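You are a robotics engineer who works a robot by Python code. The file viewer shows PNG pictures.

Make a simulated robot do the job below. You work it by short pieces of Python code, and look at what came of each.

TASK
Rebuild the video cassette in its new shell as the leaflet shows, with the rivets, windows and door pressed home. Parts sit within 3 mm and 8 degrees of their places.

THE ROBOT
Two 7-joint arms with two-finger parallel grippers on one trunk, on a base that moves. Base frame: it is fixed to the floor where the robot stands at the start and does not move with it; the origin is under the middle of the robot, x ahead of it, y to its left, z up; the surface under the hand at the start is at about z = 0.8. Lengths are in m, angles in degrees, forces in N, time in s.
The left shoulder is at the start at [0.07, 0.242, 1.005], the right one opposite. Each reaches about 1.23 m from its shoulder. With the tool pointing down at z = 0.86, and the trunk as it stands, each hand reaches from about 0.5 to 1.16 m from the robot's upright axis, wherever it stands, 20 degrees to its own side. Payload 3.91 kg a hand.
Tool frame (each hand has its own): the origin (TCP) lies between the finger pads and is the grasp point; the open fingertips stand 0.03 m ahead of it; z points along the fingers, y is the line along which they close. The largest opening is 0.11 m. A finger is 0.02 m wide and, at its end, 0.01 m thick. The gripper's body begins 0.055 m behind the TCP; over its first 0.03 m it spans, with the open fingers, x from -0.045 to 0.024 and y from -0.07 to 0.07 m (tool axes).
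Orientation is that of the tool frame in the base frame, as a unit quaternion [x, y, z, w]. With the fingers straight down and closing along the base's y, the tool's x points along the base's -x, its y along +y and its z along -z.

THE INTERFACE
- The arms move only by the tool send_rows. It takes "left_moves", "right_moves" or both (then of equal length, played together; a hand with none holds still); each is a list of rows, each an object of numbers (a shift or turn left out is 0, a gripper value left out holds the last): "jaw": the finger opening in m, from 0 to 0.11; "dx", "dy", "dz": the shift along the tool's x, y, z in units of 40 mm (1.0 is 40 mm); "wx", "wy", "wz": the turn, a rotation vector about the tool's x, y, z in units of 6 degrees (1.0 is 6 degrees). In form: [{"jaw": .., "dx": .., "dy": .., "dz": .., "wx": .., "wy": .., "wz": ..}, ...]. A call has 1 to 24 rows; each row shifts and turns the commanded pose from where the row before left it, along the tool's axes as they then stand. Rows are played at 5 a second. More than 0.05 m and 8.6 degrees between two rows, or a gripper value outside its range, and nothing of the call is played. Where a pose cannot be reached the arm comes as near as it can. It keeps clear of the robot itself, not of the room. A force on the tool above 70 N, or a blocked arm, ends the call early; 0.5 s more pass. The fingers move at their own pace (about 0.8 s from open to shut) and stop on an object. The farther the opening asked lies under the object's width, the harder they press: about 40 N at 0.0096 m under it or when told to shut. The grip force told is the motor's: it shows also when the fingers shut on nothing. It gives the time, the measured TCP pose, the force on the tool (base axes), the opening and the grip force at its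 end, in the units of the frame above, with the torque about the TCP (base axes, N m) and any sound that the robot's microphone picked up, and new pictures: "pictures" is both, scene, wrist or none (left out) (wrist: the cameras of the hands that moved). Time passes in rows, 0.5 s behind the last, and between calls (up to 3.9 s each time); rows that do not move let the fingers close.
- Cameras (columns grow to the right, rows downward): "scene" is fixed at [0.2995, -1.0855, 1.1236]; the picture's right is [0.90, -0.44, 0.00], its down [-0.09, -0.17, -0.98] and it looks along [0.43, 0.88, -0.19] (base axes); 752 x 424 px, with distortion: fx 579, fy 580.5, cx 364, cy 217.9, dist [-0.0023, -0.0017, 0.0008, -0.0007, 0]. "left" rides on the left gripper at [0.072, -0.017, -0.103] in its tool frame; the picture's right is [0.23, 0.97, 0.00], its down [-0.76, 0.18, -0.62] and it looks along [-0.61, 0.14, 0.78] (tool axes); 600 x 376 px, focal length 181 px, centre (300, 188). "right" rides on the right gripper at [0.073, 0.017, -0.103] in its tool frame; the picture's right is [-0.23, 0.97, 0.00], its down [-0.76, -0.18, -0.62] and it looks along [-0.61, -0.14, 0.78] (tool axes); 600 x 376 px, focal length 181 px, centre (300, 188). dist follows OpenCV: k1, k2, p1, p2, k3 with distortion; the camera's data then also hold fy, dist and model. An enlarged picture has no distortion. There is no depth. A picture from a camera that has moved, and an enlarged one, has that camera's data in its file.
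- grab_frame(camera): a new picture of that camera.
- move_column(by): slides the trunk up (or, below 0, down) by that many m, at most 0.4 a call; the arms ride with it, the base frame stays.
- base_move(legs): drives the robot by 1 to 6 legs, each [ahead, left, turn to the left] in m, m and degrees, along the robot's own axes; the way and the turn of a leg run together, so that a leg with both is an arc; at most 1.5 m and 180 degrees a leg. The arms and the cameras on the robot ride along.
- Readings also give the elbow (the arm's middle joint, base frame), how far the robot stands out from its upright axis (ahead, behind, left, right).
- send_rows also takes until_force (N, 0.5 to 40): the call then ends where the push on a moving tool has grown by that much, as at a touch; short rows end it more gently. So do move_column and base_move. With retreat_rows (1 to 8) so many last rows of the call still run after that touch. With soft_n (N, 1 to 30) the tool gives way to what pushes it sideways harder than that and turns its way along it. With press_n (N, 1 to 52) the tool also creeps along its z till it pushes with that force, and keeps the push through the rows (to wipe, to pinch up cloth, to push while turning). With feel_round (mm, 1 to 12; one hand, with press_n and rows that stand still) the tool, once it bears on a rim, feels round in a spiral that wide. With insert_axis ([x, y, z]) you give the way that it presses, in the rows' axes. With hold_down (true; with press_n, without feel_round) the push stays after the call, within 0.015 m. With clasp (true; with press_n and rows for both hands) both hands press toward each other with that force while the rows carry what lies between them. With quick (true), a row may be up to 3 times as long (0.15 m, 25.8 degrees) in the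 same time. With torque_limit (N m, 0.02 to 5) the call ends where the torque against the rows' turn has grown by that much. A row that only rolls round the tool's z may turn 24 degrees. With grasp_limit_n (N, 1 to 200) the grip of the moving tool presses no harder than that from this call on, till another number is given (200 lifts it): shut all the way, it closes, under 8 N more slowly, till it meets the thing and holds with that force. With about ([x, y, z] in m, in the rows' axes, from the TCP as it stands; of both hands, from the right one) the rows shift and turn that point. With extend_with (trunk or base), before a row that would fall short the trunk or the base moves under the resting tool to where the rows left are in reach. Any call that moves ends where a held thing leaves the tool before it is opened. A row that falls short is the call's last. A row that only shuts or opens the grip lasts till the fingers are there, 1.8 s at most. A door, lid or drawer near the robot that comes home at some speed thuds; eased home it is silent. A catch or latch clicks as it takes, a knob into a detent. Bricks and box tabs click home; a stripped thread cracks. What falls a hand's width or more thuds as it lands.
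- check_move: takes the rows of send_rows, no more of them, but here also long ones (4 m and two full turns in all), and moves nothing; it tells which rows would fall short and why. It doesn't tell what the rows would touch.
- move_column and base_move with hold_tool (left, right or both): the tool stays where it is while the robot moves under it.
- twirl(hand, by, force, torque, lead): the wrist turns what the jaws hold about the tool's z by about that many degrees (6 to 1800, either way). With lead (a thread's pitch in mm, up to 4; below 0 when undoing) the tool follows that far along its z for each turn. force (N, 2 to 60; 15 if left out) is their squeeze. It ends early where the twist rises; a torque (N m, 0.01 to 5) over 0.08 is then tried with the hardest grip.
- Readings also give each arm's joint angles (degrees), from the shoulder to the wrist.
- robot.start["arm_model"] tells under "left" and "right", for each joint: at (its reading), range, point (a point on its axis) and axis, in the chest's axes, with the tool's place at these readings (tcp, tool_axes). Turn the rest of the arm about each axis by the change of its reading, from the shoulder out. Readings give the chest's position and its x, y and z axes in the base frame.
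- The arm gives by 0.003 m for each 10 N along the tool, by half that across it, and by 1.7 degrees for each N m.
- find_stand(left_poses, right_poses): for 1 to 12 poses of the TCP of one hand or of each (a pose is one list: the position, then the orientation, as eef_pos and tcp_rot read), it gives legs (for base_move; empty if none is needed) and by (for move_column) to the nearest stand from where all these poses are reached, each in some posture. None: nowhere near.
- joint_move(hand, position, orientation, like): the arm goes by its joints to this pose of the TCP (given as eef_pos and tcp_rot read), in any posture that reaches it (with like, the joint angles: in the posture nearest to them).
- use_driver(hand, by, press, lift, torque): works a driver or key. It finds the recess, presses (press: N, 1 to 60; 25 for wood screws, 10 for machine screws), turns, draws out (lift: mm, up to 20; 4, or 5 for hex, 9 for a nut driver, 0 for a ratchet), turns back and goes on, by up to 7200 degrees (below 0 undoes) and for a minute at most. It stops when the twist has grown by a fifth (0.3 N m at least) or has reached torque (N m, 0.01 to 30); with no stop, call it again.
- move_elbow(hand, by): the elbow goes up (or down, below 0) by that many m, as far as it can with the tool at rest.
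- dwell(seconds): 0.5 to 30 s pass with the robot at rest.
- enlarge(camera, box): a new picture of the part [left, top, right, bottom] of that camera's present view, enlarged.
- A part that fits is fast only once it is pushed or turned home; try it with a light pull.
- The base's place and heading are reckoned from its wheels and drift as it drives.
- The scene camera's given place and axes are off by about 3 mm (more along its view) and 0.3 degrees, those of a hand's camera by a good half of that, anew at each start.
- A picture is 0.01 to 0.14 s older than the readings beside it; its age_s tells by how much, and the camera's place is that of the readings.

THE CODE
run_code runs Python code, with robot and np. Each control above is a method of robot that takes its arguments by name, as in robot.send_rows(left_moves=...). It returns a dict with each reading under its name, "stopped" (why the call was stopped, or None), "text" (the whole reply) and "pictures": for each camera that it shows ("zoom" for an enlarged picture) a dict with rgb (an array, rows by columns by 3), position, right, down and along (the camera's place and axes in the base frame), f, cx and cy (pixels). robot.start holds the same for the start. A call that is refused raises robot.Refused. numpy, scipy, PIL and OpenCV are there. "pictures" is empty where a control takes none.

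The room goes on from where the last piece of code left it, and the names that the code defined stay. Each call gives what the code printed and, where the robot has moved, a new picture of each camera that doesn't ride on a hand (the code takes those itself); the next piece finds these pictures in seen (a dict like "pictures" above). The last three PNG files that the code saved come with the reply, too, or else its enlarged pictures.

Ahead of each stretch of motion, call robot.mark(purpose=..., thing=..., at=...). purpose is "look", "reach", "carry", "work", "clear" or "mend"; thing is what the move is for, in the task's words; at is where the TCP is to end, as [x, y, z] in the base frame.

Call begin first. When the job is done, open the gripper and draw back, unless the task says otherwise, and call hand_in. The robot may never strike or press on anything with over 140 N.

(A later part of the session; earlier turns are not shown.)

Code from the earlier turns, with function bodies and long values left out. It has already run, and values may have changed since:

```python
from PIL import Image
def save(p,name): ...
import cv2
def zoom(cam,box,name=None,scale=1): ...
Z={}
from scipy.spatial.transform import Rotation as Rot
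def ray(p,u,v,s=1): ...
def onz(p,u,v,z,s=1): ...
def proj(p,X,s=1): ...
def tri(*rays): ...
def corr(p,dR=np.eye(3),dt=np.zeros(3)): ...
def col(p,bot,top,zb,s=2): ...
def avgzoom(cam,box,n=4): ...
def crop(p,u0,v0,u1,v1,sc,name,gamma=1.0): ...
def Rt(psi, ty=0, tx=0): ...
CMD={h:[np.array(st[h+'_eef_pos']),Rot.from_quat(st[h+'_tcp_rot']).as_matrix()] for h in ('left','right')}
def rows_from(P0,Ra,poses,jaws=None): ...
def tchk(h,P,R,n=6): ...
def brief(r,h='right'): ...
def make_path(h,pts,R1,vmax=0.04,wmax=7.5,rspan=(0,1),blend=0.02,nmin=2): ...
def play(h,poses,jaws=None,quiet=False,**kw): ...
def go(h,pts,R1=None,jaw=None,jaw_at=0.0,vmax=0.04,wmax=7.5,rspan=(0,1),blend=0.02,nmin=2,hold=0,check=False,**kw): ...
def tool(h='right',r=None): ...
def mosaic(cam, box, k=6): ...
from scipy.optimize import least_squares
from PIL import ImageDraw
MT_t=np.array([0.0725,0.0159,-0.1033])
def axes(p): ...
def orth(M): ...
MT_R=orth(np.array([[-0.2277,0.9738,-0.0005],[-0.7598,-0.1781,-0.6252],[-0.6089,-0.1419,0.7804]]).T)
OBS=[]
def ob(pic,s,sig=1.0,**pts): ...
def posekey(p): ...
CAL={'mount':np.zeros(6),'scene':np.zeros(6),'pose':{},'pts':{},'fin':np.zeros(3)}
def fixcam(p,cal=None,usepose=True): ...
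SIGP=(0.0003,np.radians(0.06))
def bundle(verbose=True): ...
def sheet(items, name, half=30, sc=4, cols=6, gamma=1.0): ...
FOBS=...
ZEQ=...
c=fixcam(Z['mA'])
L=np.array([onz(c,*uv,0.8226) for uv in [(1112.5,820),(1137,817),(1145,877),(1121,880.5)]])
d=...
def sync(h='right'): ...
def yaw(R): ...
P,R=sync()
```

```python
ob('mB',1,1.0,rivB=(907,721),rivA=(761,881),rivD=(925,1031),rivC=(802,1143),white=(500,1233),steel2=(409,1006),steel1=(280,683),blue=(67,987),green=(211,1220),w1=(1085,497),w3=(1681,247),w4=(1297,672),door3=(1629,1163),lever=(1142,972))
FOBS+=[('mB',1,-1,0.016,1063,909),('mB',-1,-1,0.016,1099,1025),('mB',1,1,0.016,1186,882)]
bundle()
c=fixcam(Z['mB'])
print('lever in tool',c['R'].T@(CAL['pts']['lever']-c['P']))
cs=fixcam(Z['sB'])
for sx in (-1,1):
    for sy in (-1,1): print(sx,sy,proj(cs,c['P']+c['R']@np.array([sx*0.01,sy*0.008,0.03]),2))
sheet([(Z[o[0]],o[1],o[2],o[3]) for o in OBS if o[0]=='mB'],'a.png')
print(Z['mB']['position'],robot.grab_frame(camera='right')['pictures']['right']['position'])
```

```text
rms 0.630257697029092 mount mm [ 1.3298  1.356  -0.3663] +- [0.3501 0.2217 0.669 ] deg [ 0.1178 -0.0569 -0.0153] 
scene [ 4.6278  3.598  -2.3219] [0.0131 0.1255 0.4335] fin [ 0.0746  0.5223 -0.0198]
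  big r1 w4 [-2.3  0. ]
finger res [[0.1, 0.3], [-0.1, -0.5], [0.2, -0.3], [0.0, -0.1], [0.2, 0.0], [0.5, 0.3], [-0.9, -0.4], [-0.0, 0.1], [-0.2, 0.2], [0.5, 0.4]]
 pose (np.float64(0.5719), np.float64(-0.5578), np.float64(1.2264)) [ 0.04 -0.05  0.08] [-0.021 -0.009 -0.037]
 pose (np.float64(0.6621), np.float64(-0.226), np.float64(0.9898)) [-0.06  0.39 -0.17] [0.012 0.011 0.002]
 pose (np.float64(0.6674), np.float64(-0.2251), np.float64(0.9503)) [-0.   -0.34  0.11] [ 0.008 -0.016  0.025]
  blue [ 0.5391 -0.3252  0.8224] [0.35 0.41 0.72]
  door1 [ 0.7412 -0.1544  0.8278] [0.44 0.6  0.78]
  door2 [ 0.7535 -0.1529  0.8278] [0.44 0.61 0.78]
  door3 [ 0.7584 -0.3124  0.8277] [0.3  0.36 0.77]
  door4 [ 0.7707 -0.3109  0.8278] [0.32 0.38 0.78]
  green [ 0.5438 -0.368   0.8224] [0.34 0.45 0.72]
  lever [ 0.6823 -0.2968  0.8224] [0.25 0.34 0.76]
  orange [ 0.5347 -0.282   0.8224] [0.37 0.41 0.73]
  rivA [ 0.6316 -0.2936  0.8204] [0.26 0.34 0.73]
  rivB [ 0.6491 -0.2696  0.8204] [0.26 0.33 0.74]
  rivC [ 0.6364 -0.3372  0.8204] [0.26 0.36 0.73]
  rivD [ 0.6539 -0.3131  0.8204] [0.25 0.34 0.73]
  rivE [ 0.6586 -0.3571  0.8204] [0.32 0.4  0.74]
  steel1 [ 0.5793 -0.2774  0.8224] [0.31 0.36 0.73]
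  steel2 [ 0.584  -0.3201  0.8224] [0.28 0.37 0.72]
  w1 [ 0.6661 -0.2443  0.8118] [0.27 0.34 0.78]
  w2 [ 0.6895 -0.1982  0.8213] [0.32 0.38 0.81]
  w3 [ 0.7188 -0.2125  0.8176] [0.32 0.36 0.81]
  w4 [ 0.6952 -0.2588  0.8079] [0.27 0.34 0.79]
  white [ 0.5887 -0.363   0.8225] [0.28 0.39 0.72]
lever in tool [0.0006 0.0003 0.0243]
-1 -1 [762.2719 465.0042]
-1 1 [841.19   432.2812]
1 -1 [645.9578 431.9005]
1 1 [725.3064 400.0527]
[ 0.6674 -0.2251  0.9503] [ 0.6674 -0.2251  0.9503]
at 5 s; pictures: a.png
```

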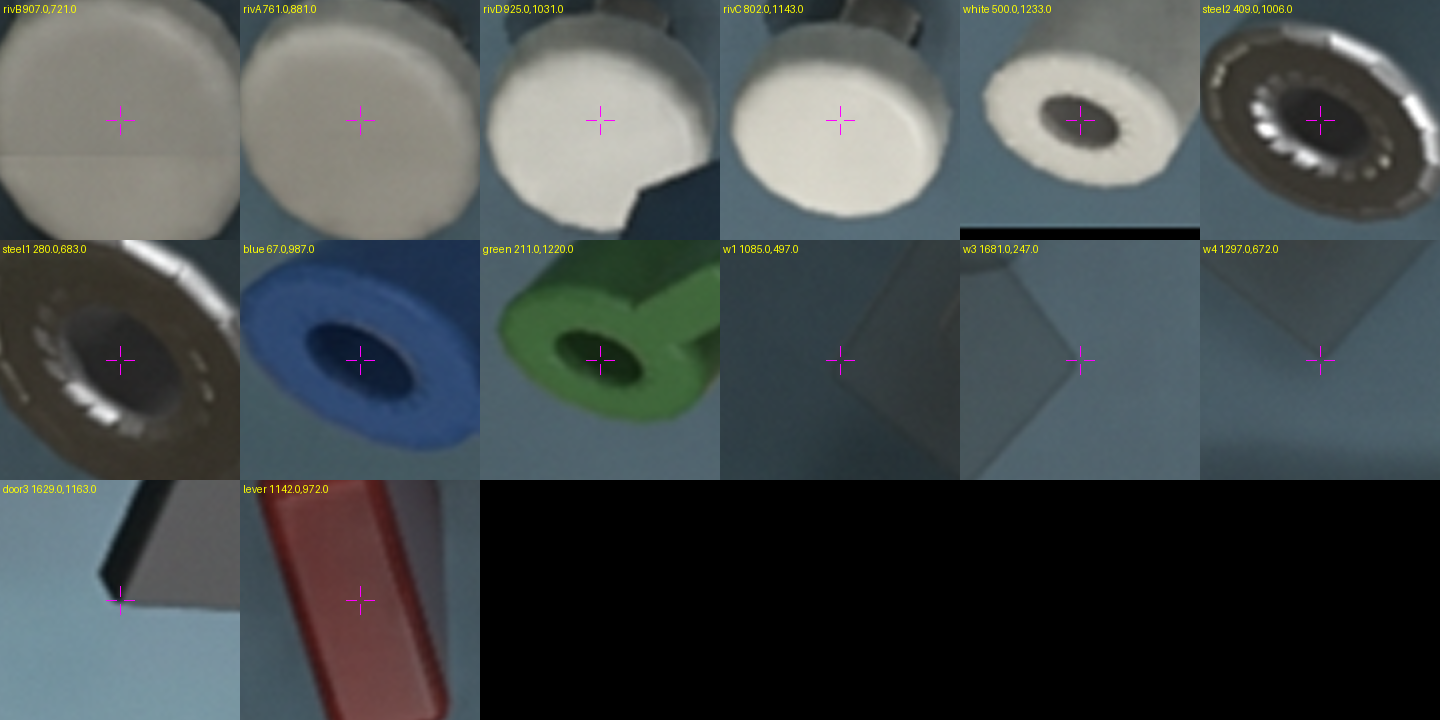

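```python
def grip(h,jaw,limit=None,n=1,**kw):
    if limit: kw['grasp_limit_n']=limit
    return play(h,[(CMD[h][0].copy(),CMD[h][1].copy())]*n,[jaw]*n,**kw)
r=grip('right',0.0,15)
c1=fixcam(Z['s1']);zm=0.8064
for k,b,t in [('pinBL',(377,459),(374,386)),('pinFL1',(827,279),(823,188)),('pinFL2',(886,307),(883,217)),('bossC',(931,412),(927,296)),('pinFR2',(1162,495),(1159,397)),('bossFL',(797,252),(795,145)),('slotfront',(485,504),(484,463))]:
    print(k,*col(c1,b,t,zm+0.002))
B={k:onz(c1,*uv,0.8258,2) for k,uv in dict(bBL=(214,237),bFL=(795,145),bC=(927,296),bFR=(1257,442),bBR=(605,566)).items()};print(B)
print(np.linalg.norm(B['bBL']-B['bBR']),np.linalg.norm(B['bBL']-B['bFL']),np.mean([B[k] for k in ('bBL','bBR','bFL','bFR')],0))
d=B['bFL']-B['bFR']+B['bBL']-B['bBR'];print(np.degrees(np.arctan2(-d[0],d[1])))
print(onz(c1,374,386,0.8192,2),onz(c1,435,437,0.8192,2))
crop(Z['s1'],160,180,260,280,10,'b.png',0.6)
Z['mC']=mosaic('right',[250,120,348,180]);save(Z['mC'],'a.png')
```

```text
t 6.5 stopped None pos [ 0.6818 -0.2974  0.8472] err mm [-0.4 -0.2  0.6] rot err [-0.23 -0.5   0.03] F [-0.1, -0.4, 0.8] w 0.0037 gf 17.2
   joints [104.3, 59.9, -102.4, 117.5, -84.5, 86.1, -57.1] elbow [0.363, -0.6902, 1.0725] chest [0.01, -0.0016, 1.0026]
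   >> right joints allow a turn about the tool's z of [230.0, -110.0]
   >> right_mean force [0.08, -0.03, 0.3]
   >> right joints allow a turn about the tool's z of [230.0, -110.0]
pinBL [ 0.4712 -0.1164  0.8084] 0.8191126641854944
pinFL1 [ 0.5495 -0.0604  0.8084] 0.8228264679069112
pinFL2 [ 0.5538 -0.0788  0.8084] 0.8224797395208874
bossC [ 0.5464 -0.1318  0.8084] 0.8257282452075985
pinFR2 [ 0.5651 -0.1828  0.8084] 0.8225464811273968
bossFL [ 0.549  -0.0442  0.8084] 0.8255360825273256
slotfront [ 0.4807 -0.1432  0.8084] 0.8143034861794267
{'bBL': array([ 0.4606, -0.0542,  0.8258]), 'bFL': array([ 0.5493, -0.0452,  0.8258]), 'bC': array([ 0.5466, -0.1321,  0.8258]), 'bFR': array([ 0.5683, -0.2175,  0.8258]), 'bBR': array([ 0.4794, -0.227 ,  0.8258])}
0.17388207728573485 0.08913509830425727 [ 0.5144 -0.136   0.8258]
6.252383955564171
[ 0.4714 -0.1168  0.8192] [ 0.4744 -0.1438  0.8192]
at 7 s; pictures: scene, b.png, a.png
```

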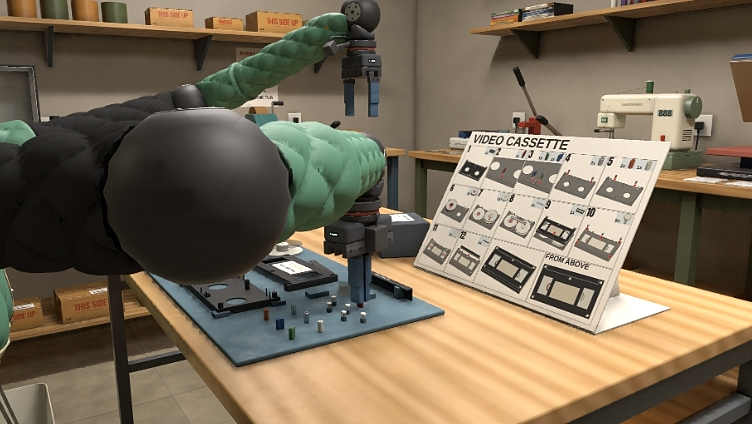

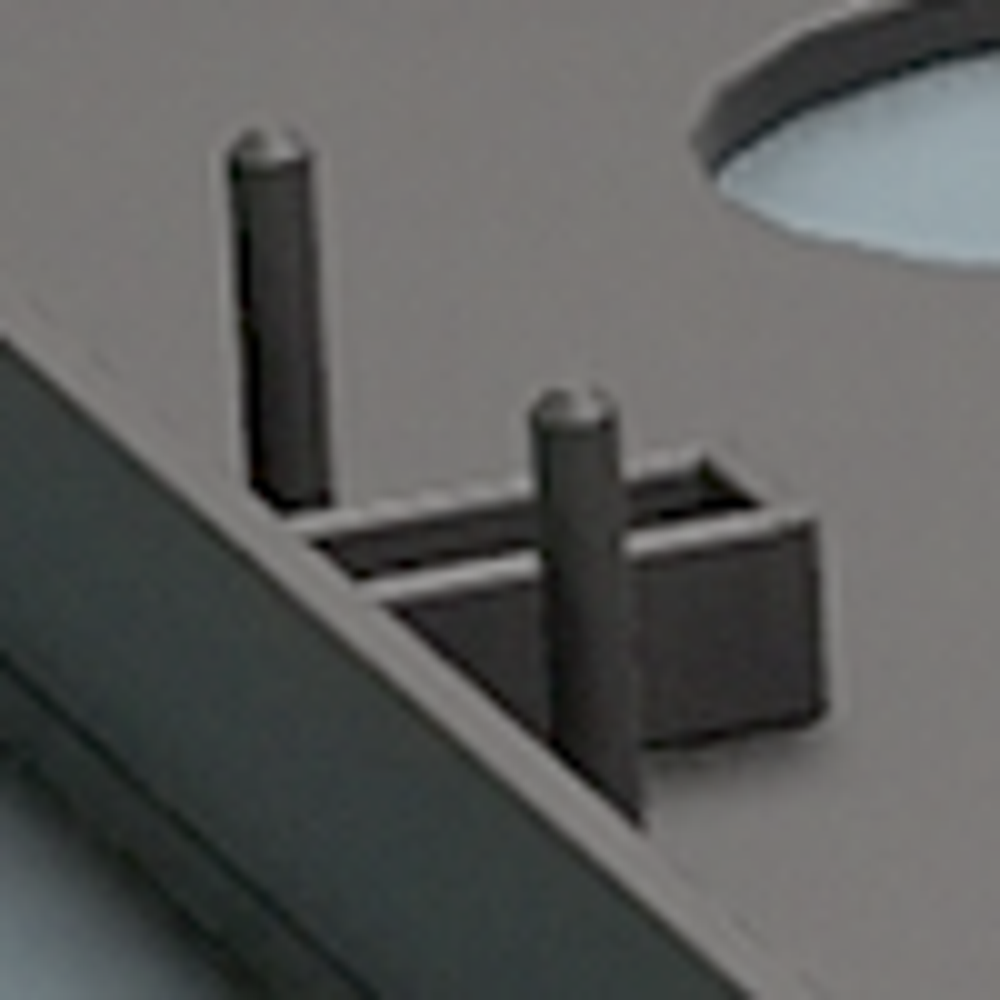

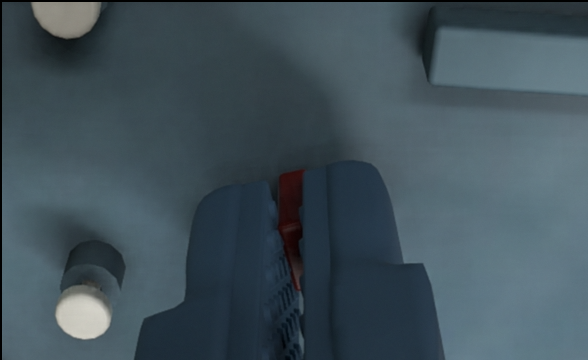

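```python
print(onz(c1,374,386,0.8225,2),onz(c1,435,437,0.8225,2))
for nm,P_,psi in [('slot',[0.4746,-0.1404,0.85],6.2),('blue',[0.47,-0.127,0.85],-24),('green',[0.473,-0.154,0.85],36),('bBL',[0.4606,-0.0542,0.855],6),('bBR',[0.479,-0.227,0.855],6),('reel',[0.50,0.03,0.84],6),('reel',[0.50,0.03,0.84],-84)]:
    print(nm,tchk('right',P_,Rt(psi))['text'])
```

```text
[ 0.4696 -0.1273  0.8225] [ 0.4726 -0.1541  0.8225]
slot every row is in reach
blue every row is in reach
green every row is in reach
bBL every row is in reach
bBR every row is in reach
reel every row is in reach
reel every row is in reach
at 7 s; pictures: scene
```

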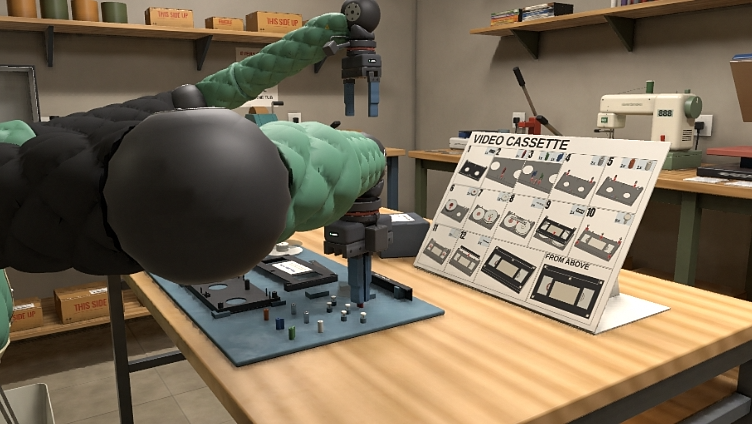

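```python
robot.mark(purpose='carry',thing='red lever',at=[0.4746,-0.1404,0.852])
P,R=sync()
r=go('right',[[P[0],P[1],0.895],[0.4746,-0.1404,0.895],[0.4746,-0.1404,0.882]],Rt(6.2),rspan=(0.1,0.92),blend=0.03)
Z['mD']=mosaic('right',[150,60,450,240]);
def show(p,name,gamma=0.6,sc=1):
    im=(255*(p['rgb']/255.)**gamma).astype(np.uint8);im=Image.fromarray(im)
    if sc!=1: im=im.resize((int(im.width*sc),int(im.height*sc)),Image.BICUBIC)
    im.save(name)
show(Z['mD'],'a.png')
P,R=sync();print(P,yaw(R),R[:,2])
```

```text
t 10.1 stopped None pos [ 0.473  -0.1403  0.8824] err mm [-1.6  0.1  0.4] rot err [-0.23  0.1  -0.13] F [-0.2, 0.4, -0.4] w 0.0037 gf 17.6
   joints [104.9, 50.6, -95.1, 141.9, -79.6, 86.9, -95.5] elbow [0.4297, -0.6363, 1.1002] chest [0.0092, -0.0021, 1.0064]
   >> right joints allow a turn about the tool's z of [270.0, -70.0]
   >> right joints allow a turn about the tool's z of [270.0, -70.0]
[ 0.4731 -0.1396  0.8812] 6.185064818996101 [-0.0034 -0.006  -1.    ]
at 10 s; pictures: scene, a.png
```

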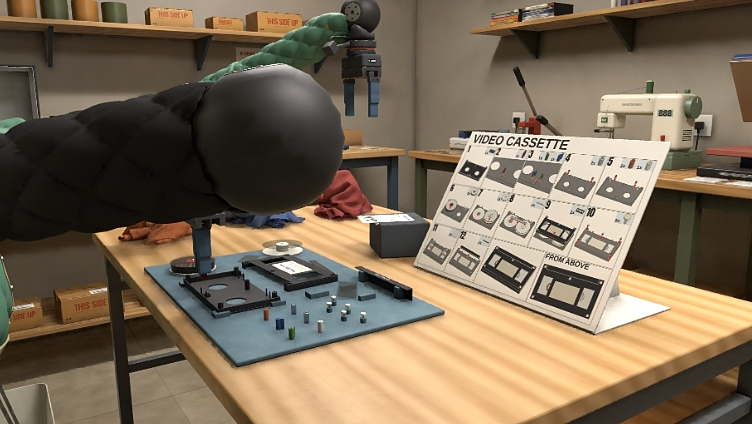

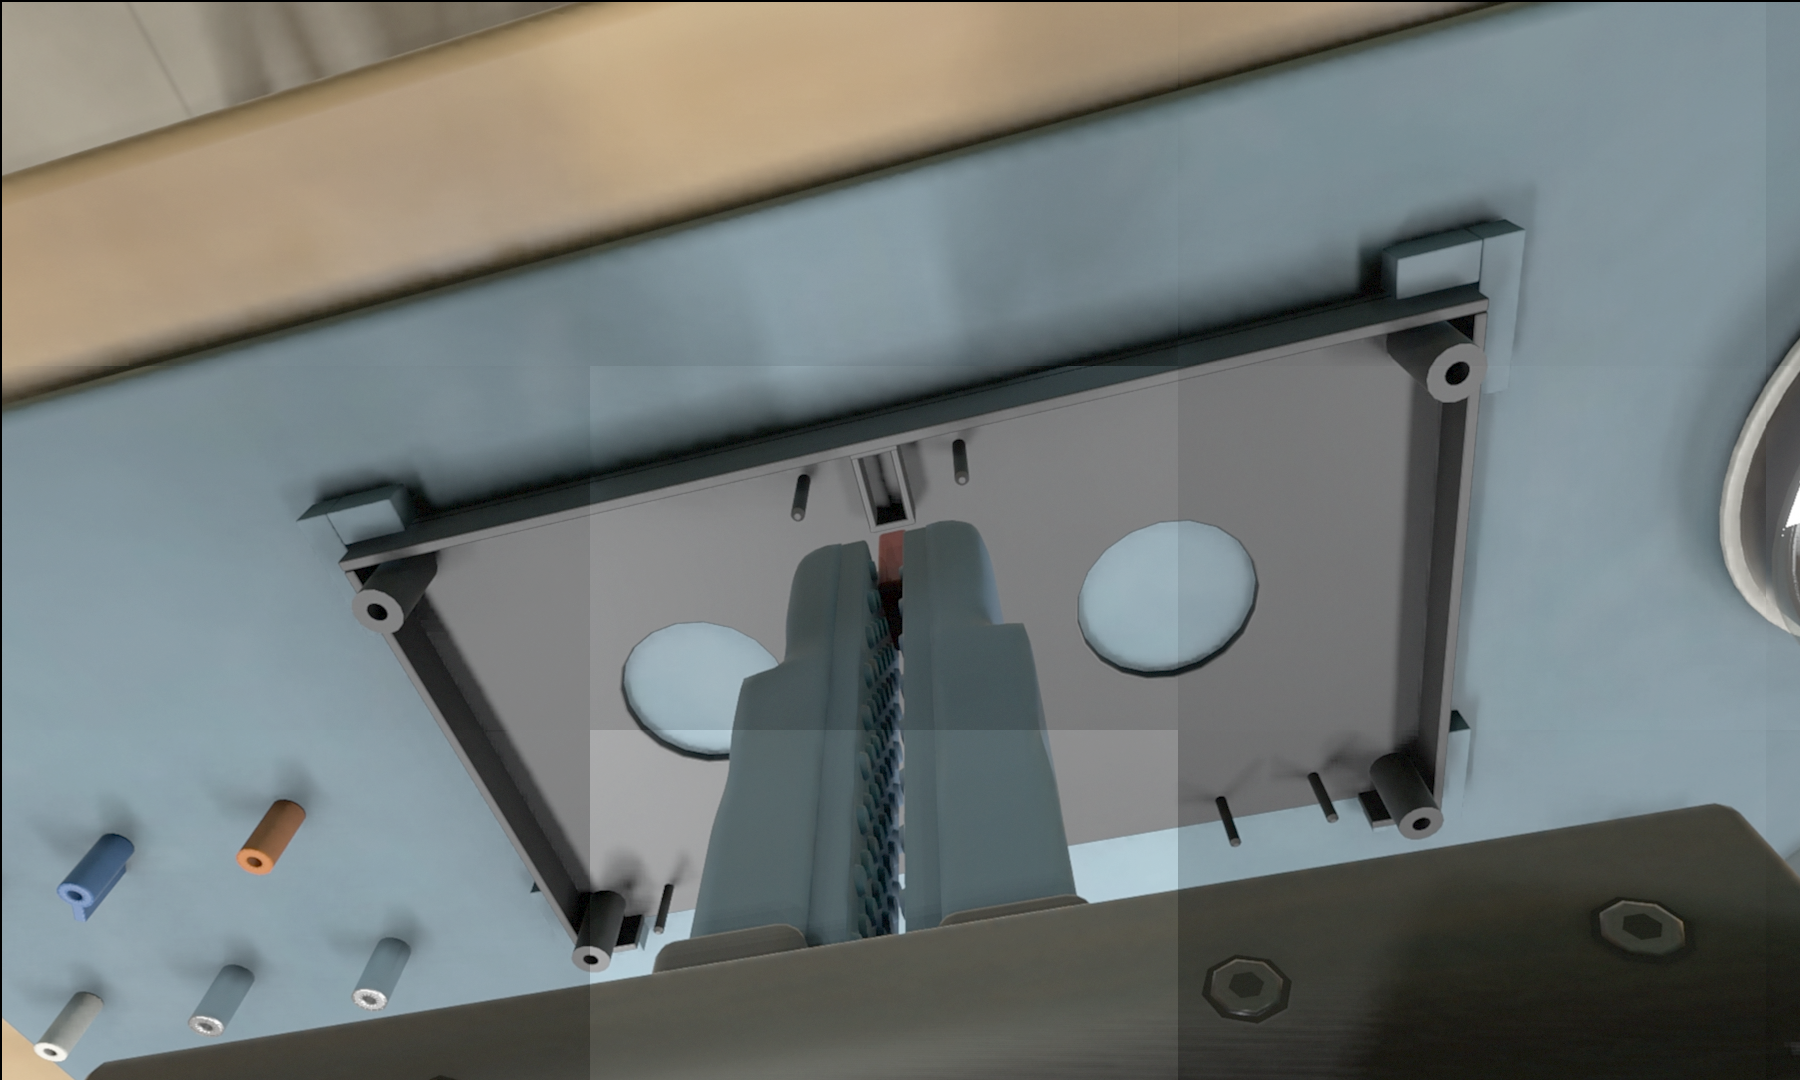

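```python
ob('mD',1,1.0,bBL=(1457,373),bBR=(377,611),bFR=(590,959),bFL=(1421,823),pBL=(962,480),pBR=(797,516),pFL1=(1332,818.5),pFL2=(1235,842.5),pFR1=(659,930.5),orange=(254,861),blue=(74,894),steel1=(370,998),steel2=(206,1026),white=(51,1051))
ob('s1',2,0.7,bBL=(214,237),bFL=(795,145),bC=(927,296),bFR=(1257,442),bBR=(605,566),pBL=(374,387),pBR=(435,438),pFL1=(823,189),pFL2=(883,218),pFR2=(1159,398),pFR1=(1200,437),orange=(1156,656),blue=(1301,762))
ZEQ+=[['bBL','bBR','bFL','bFR','bC'],['pBL','pBR','pFL1','pFL2','pFR1','pFR2']]
SIGP=(0.0004,np.radians(0.1))
bundle()
sheet([(Z[o[0]],o[1],o[2],o[3]) for o in OBS if o[0] in('mD','s1')],'a.png',half=20,sc=5,cols=7,gamma=0.6)
crop(Z['mD'],770,410,1000,660,5,'b.png',0.6)
Z['sD']=avgzoom('scene',[150,245,275,315]);Z['sD']['cam']='scene';show(Z['sD'],'c.png',0.7,2)
```

```text
rms 0.5786358836770309 mount mm [ 1.5575  1.3354 -0.3613] +- [0.3226 0.2289 0.6633] deg [ 0.0483 -0.0346  0.0223] 
scene [ 4.7357  4.1901 -2.4219] [0.0063 0.1377 0.3985] fin [ 0.0872  0.5417 -0.0163]
  big r1 w4 [-2.3 -0.1]
finger res [[0.1, 0.4], [-0.0, -0.4], [0.0, -0.3], [-0.1, -0.1], [0.1, 0.1], [0.5, 0.3], [-0.9, -0.5], [-0.1, 0.1], [-0.3, 0.2], [0.5, 0.3]]
 pose (np.float64(0.3997), np.float64(-0.131), np.float64(0.9847)) [-0.26 -0.05  0.36] [ 0.044 -0.077 -0.133]
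 pose (np.float64(0.5719), np.float64(-0.5578), np.float64(1.2264)) [-0.01  0.06  0.04] [-0.066  0.021 -0.028]
 pose (np.float64(0.6621), np.float64(-0.226), np.float64(0.9898)) [ 0.08  0.34 -0.34] [0.04  0.026 0.035]
 pose (np.float64(0.6674), np.float64(-0.2251), np.float64(0.9503)) [ 0.13 -0.4  -0.03] [ 0.029 -0.034  0.058]
  bBL [ 0.4605 -0.0574  0.8264] [0.46 0.49 0.75]
  bBR [ 0.4792 -0.2294  0.8264] [0.35 0.36 0.74]
  bC [ 0.5461 -0.1348  0.8264] [0.46 0.9  0.75]
  bFL [ 0.549  -0.0477  0.8264] [0.49 0.49 0.75]
  bFR [ 0.5678 -0.2199  0.8264] [0.35 0.35 0.74]
  blue [ 0.5394 -0.3252  0.8223] [0.31 0.35 0.72]
  door1 [ 0.7413 -0.1544  0.8277] [0.44 0.6  0.76]
  door2 [ 0.7536 -0.153   0.8278] [0.45 0.61 0.76]
  door3 [ 0.7585 -0.3124  0.8277] [0.36 0.38 0.76]
  door4 [ 0.7708 -0.3109  0.8278] [0.38 0.4  0.76]
  green [ 0.544  -0.368   0.8224] [0.33 0.4  0.73]
  lever [ 0.6824 -0.2968  0.8223] [0.3  0.34 0.75]
  orange [ 0.5349 -0.2821  0.8223] [0.31 0.34 0.72]
  pBL [ 0.4695 -0.1298  0.823 ] [0.41 0.39 0.75]
  pBR [ 0.4724 -0.1567  0.823 ] [0.39 0.37 0.75]
  pFL1 [ 0.5491 -0.0635  0.823 ] [0.47 0.47 0.75]
  pFL2 [ 0.5534 -0.0821  0.823 ] [0.45 0.44 0.75]
  pFR1 [ 0.5646 -0.2043  0.823 ] [0.36 0.35 0.74]
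  pFR2 [ 0.5648 -0.1852  0.823 ] [0.43 0.82 0.75]
  rivA [ 0.6317 -0.2935  0.8203] [0.29 0.32 0.73]
  rivB [ 0.6492 -0.2696  0.8204] [0.29 0.32 0.73]
  rivC [ 0.6366 -0.3372  0.8203] [0.29 0.35 0.73]
  rivD [ 0.654  -0.3131  0.8203] [0.29 0.34 0.73]
  rivE [ 0.6588 -0.3571  0.8204] [0.36 0.4  0.74]
  steel1 [ 0.5795 -0.2774  0.8223] [0.3  0.32 0.73]
  steel2 [ 0.5842 -0.3201  0.8223] [0.29 0.33 0.72]
  w1 [ 0.6662 -0.2443  0.8117] [0.3  0.33 0.77]
  w2 [ 0.6896 -0.1982  0.8212] [0.34 0.36 0.78]
  w3 [ 0.719  -0.2124  0.8175] [0.35 0.36 0.78]
  w4 [ 0.6953 -0.2588  0.8079] [0.32 0.34 0.77]
  white [ 0.5889 -0.3629  0.8224] [0.3  0.36 0.73]
noise 1.1357795381005091
at 10 s; pictures: a.png, b.png, c.png
```

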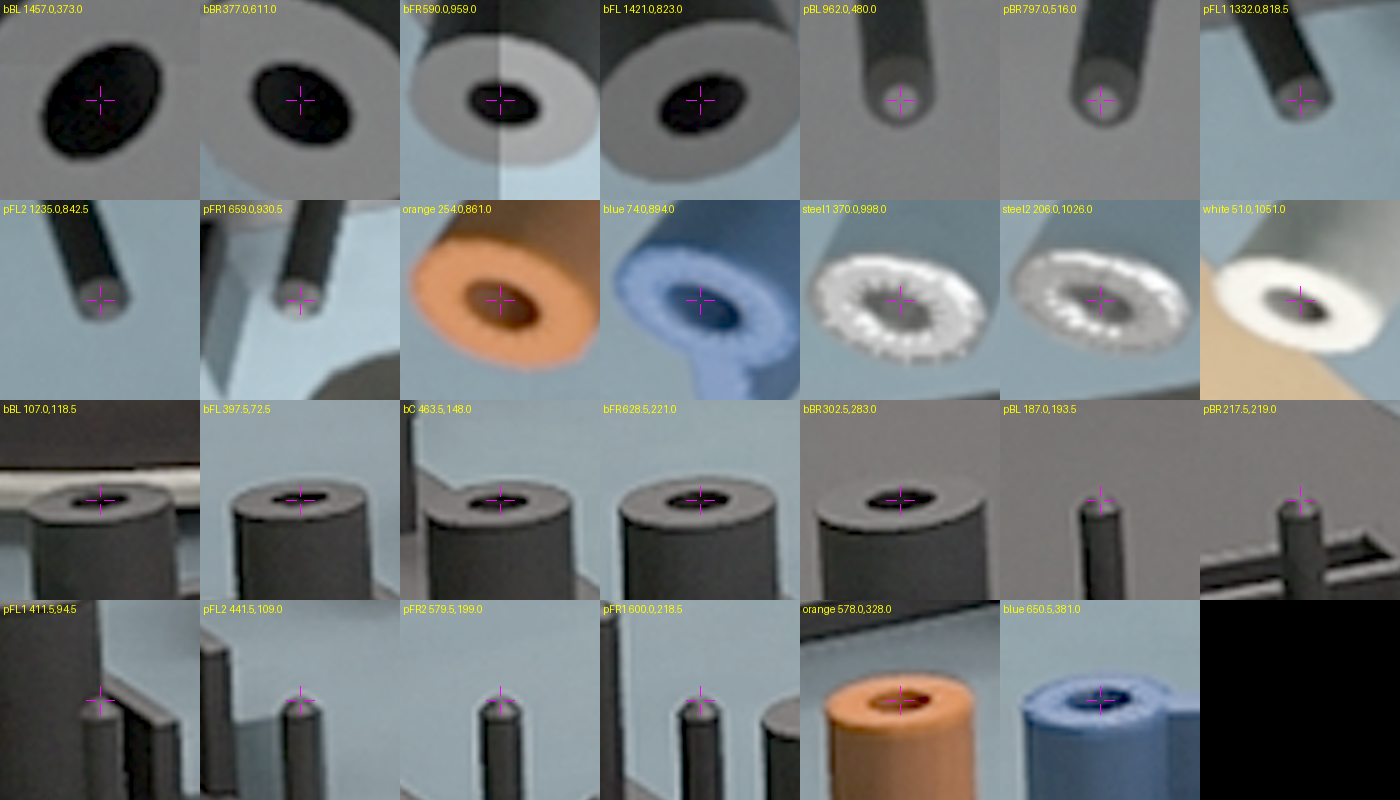

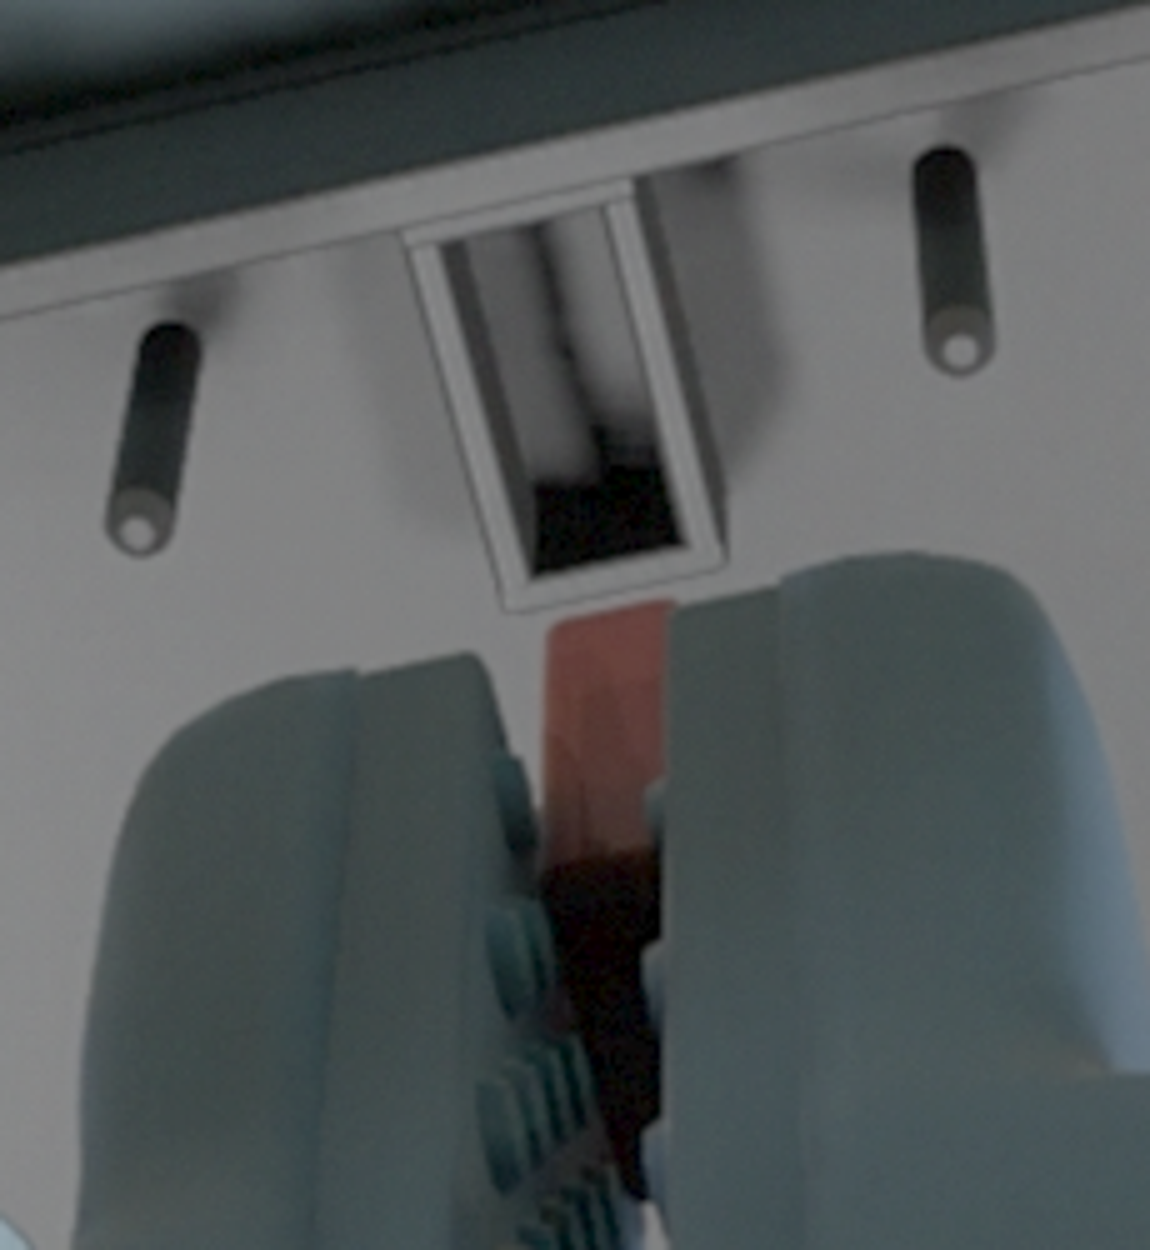

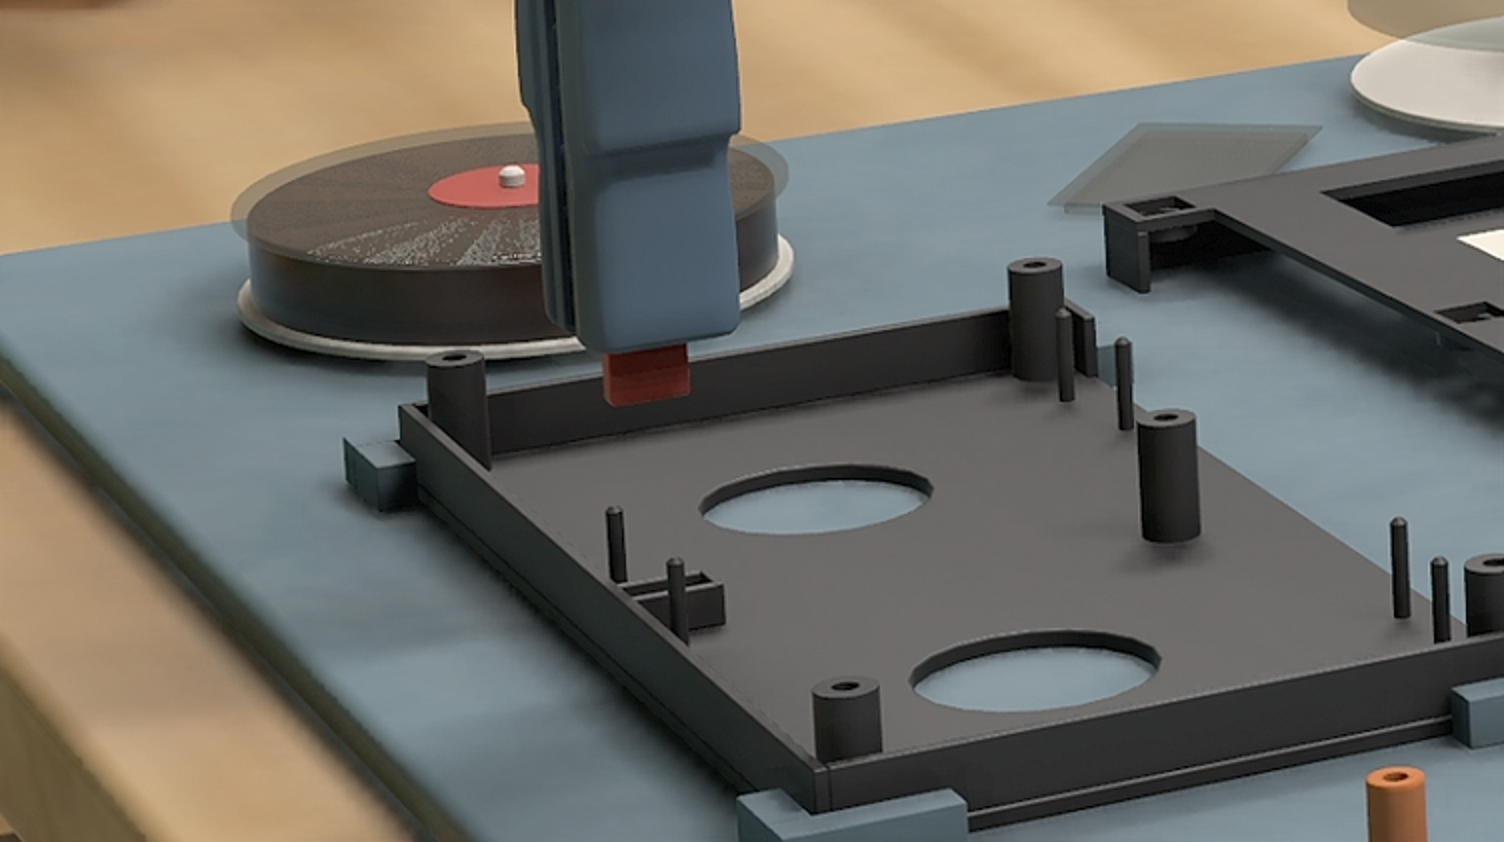

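```python
pt=CAL['pts']
def shellframe():
    pt=CAL['pts']
    O=np.mean([pt[k] for k in ('bBL','bBR','bFL','bFR')],0);O[2]=0
    d=pt['bFL']-pt['bFR']+pt['bBL']-pt['bBR'];a=np.degrees(np.arctan2(-d[0],d[1]))
    return O,a,Rot.from_euler('z',a,degrees=True).as_matrix()
SO,SA,SR=shellframe();print(SO,SA)
def toS(X): return (np.array(X)-SO)@SR
def frS(x): return SO+np.array(x)@SR.T
for k in ['bBL','bBR','bFL','bFR','bC','pBL','pBR','pFL1','pFL2','pFR1','pFR2']: print(k,(toS(pt[k])*1000).round(1))
c=fixcam(Z['mD']);cs=fixcam(Z['sD'])
def cr(u,v): return (770+u/5,410+v/5)
X,e=tri(ray(c,*cr(503,613)),ray(fixcam(Z['s1']),160+81.5,180+51.5));print('slot outer FR',toS(X)*1000,e)
zs=X[2]
for uv in [(438,243),(603,205),(688,546),(531,579)]: print(toS(onz(c,*cr(*uv),zs))*1000)
X,e=tri(ray(c,*cr(546,622)),ray(cs,610,406,2));print('lever corner',c['R'].T@(X-c['P'])*1000,e)
def onplane(p,u,v,P0,n,s=1):
    o,d=ray(p,u,v,s);return o+d*((P0-o)@n)/(d@n)
for uv in [(610,406),(691,394)]: print(c['R'].T@(onplane(cs,*uv,c['P']-0.002*c['R'][:,1],c['R'][:,1],2)-c['P'])*1000)
for uv in [(546,622),(680,595)]: print(c['R'].T@(onplane(c,*cr(*uv),c['P']+0.0403*c['R'][:,2],c['R'][:,2])-c['P'])*1000)
for uv in [(470,650),(355,670),(672,608),(780,582),(110,800),(1060,640)]: print('fing',c['R'].T@(onplane(c,*cr(*uv),c['P']+0.0295*c['R'][:,2],c['R'][:,2])-c['P'])*1000)
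# holes and walls
for uv in [(1078,605),(1257,580),(1180,520),(1150,676)]: print('holeL',toS(onz(c,*uv,0.8084))*1000)
for uv in [(341,566),(1488,305)]: print('wall',toS(onz(c,*uv,0.8188))*1000)
```

```text
[ 0.5141 -0.1386  0.    ] 6.228202910695774
bBL [-44.5  86.6 826.4]
bBR [-44.6 -86.5 826.4]
bFL [ 44.5  86.6 826.4]
bFR [ 44.6 -86.7 826.4]
bC [ 32.2   0.3 826.4]
pBL [-43.4  13.6 823. ]
pBR [-43.5 -13.5 823. ]
pFL1 [ 42.9  70.9 823. ]
pFL2 [ 45.1  51.9 823. ]
pFR1 [ 43.1 -70.8 823. ]
pFR2 [ 45.3 -51.8 823. ]
slot outer FR [-34.1766  -3.8383 815.0622] [0.07, 0.07]
[-47.3526  -2.6531 815.0622]
[-47.3683   2.8947 815.0622]
[-35.0638   2.8611 815.0622]
[-35.1041  -2.6118 815.0622]
lever corner [ 5.2396 -1.9775 40.2323] [0.41, 0.41]
[ 5.6219 -2.     40.3916]
[-5.5744 -2.     40.5545]
[ 4.7581 -2.06   40.3   ]
[ 4.7011  1.9047 40.3   ]
fing [ 9.6257 -2.7961 29.5   ]
fing [ 9.7612 -5.9561 29.5   ]
fing [ 9.5846  2.7617 29.5   ]
fing [ 9.6631  5.7313 29.5   ]
fing [  7.5159 -13.5051  29.5   ]
fing [ 6.295  12.6795 29.5   ]
holeL [ -7.9182  29.017  808.4   ]
holeL [ -5.6536  61.4788 808.4   ]
holeL [-20.8306  48.7119 808.4   ]
holeL [ 11.0072  40.5605 808.4   ]
wall [-50.5728 -93.0382 818.8   ]
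wall [-50.34    93.3172 818.8   ]
at 10 s; pictures: none, as the robot has not moved
```

```python
def darkblob(p,u,v,rad,thr=0.5,bright=False):
    g=p['rgb'].astype(float).mean(2);H,W=g.shape
    for it in range(2):
        u0,v0=int(u-rad),int(v-rad)
        if u0<3 or v0<3 or u0+2*rad+1>W-3 or v0+2*rad+1>H-3: return None
        w=cv2.GaussianBlur(g[v0:v0+2*rad+1,u0:u0+2*rad+1],(0,0),0.7)
        if bright: w=-w
        yy,xx=np.mgrid[:2*rad+1,:2*rad+1];rr=np.hypot(xx+u0+.5-u,yy+v0+.5-v)
        lo=w[rr<rad*0.5].min();hi=np.median(w[(rr>rad*0.7)&(rr<rad)])
        if hi-lo<12: return None
        m=(w<lo+thr*(hi-lo)).astype(np.uint8)
        n,lab=cv2.connectedComponents(m)
        i=np.unravel_index(np.argmin(np.where(rr<rad*0.5,w,1e9)),w.shape);m=lab==lab[i]
        if m[0].any() or m[-1].any() or m[:,0].any() or m[:,-1].any(): return None
        u,v=xx[m].mean()+u0+.5,yy[m].mean()+v0+.5
    return u,v,m.sum()
def pnp(p,corrs,sig=0.8):
    key=posekey(p)
    def res(e):
        cal=dict(CAL);cal['pose']={key:e};c=fixcam(p,cal)
        return np.concatenate([(proj(c,X)-uv)/sig for X,uv in corrs]+[e[:3]/0.0005,e[3:]/np.radians(0.12)])
    s=least_squares(res,np.zeros(6),x_scale=0.001,loss='soft_l1',f_scale=2)
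    CAL['pose'][key]=s.x
    print('pnp n',len(corrs),'dP',(s.x[:3]*1000).round(2),'dR',np.degrees(s.x[3:]).round(2),'res',(res(s.x)[:-6]*sig).round(1))
    return fixcam(p)
def hidden(c,X):
    # is the point behind the gripper's body?
    q=c['R'].T@(np.array(X)-c['P']);o=c['R'].T@(c['position']-c['P'])
    t=(-0.055-o[2])/(q[2]-o[2]);s=o+t*(q-o)
    return s[0]<0.027 and abs(s[1])<0.075
def locate(p,names=('bBL','bBR','bFL','bFR','bC'),extra=()):
    c=fixcam(p,usepose=False);cs=list(extra);used=[]
    for n in names:
        X=CAL['pts'][n]
        if hidden(c,X): continue
        u,v=proj(c,X);rad=int(0.0032*c['f']/((X-c['position'])@c['along']))
        b=darkblob(p,u,v,rad)
        if b and np.hypot(b[0]-u,b[1]-v)<14: cs.append((X,np.array(b[:2])));used.append(n)
    print(used)
    c=pnp(p,cs);CMD['right']=[c['P'].copy(),c['R'].copy()]
    print('true TCP in shell',(toS(c['P'])*1000).round(2),'yaw',round(yaw(c['R']),2),'zaxis',c['R'][:,2])
    return c
def overlay(c,polys,name,center=None,half=(110,110),sc=5,gamma=0.6):
    if center is None: center=proj(c,np.concatenate([np.atleast_2d(q) for q,_ in polys]).mean(0))
    u0,v0=center[0]-half[0],center[1]-half[1]
    M=np.array([[sc,0,-sc*(u0-0.5)-0.5],[0,sc,-sc*(v0-0.5)-0.5]])
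    w=cv2.warpAffine(c['rgb'],M,(int(2*half[0]*sc),int(2*half[1]*sc)),flags=cv2.INTER_CUBIC)
    im=Image.fromarray((255*(w/255.)**gamma).astype(np.uint8));d=ImageDraw.Draw(im)
    for q,colr in polys:
        uv=(np.atleast_2d(proj(c,np.array(q)))-[u0,v0])*sc
        if len(uv)==1: d.line([uv[0,0]-6,uv[0,1],uv[0,0]+6,uv[0,1]],fill=colr);d.line([uv[0,0],uv[0,1]-6,uv[0,0],uv[0,1]+6],fill=colr)
        else: d.line([tuple(x) for x in uv],fill=colr)
    if name: im.save(name)
    VIEW[name]=(c,u0,v0,sc)
    return im
VIEW={}
def vray(name,u,v):
    c,u0,v0,sc=VIEW[name];return ray(c,u0+u/sc,v0+v/sc)
def rect(a,b,z,cx=0,cy=0): return np.array([[cx-a,cy-b,z],[cx+a,cy-b,z],[cx+a,cy+b,z],[cx-a,cy+b,z],[cx-a,cy-b,z]])
def circ(r,cx,cy,z,n=40): t=np.linspace(0,2*np.pi,n+1);return np.stack([cx+r*np.cos(t),cy+r*np.sin(t),z+0*t],1)
def inT(c,x): return c['P']+np.array(x)@c['R'].T
def scene_at(X,n=3):
    p=robot.start['pictures']['scene'];q=dict(p);q['f']=579.7;q['cx']=364;q['cy']=217.9
    u,v=proj(q,X);ps=[zoom('scene',[u-62.5,v-35,u+62.5,v+35]) for i in range(n)]
    p=dict(ps[0]);p['rgb']=np.mean([q['rgb'].astype(float) for q in ps],0).round().astype(np.uint8);p['cam']='scene'
    return fixcam(p)
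CMD['right']=[c['P'].copy(),c['R'].copy()]
slot=frS([-0.0412,0.0001,0.815])
r=go('right',[[slot[0],slot[1],0.859]],Rt(SA),vmax=0.01,hold=1)
Z['mE']=mosaic('right',[170,70,464,240]);c=locate(Z['mE'])
cs=scene_at(slot)
G,Y=(0,255,0),(255,255,0)
polys=[(frS(rect(0.00615,0.00275,0.815,-0.0412,0.0001)),G),(inT(c,rect(0.0055,0.002,0.0404)),Y),(pt['pBL'],G),(pt['pBR'],G)]
overlay(c,polys,'a.png');overlay(cs,polys,'b.png',half=(70,60),sc=8)
```

```text
t 11.5 stopped None pos [ 0.4743 -0.1445  0.8584] err mm [ 1.2 -1.5 -0.6] rot err [-0.01  0.11  0.31] F [0.8, 0.7, -0.8] w 0.0037 gf 17.8
   joints [103.9, 51.3, -97.0, 142.2, -82.1, 85.6, -96.3] elbow [0.4289, -0.6411, 1.0867] chest [0.01, -0.0021, 1.0028]
   >> right joints allow a turn about the tool's z of [270.0, -70.0]
   >> right joints allow a turn about the tool's z of [270.0, -70.0]
['bBL', 'bBR']
pnp n 2 dP [ 0.61 -0.5  -0.41] dR [ 0.02 -0.01 -0.12] res [-0.2  0.3  0.1 -0.2]
true TCP in shell [-40.67  -1.08 858.24] yaw 6.33 zaxis [-0.003   0.0011 -1.    ]
at 12 s; pictures: scene, a.png, b.png
```

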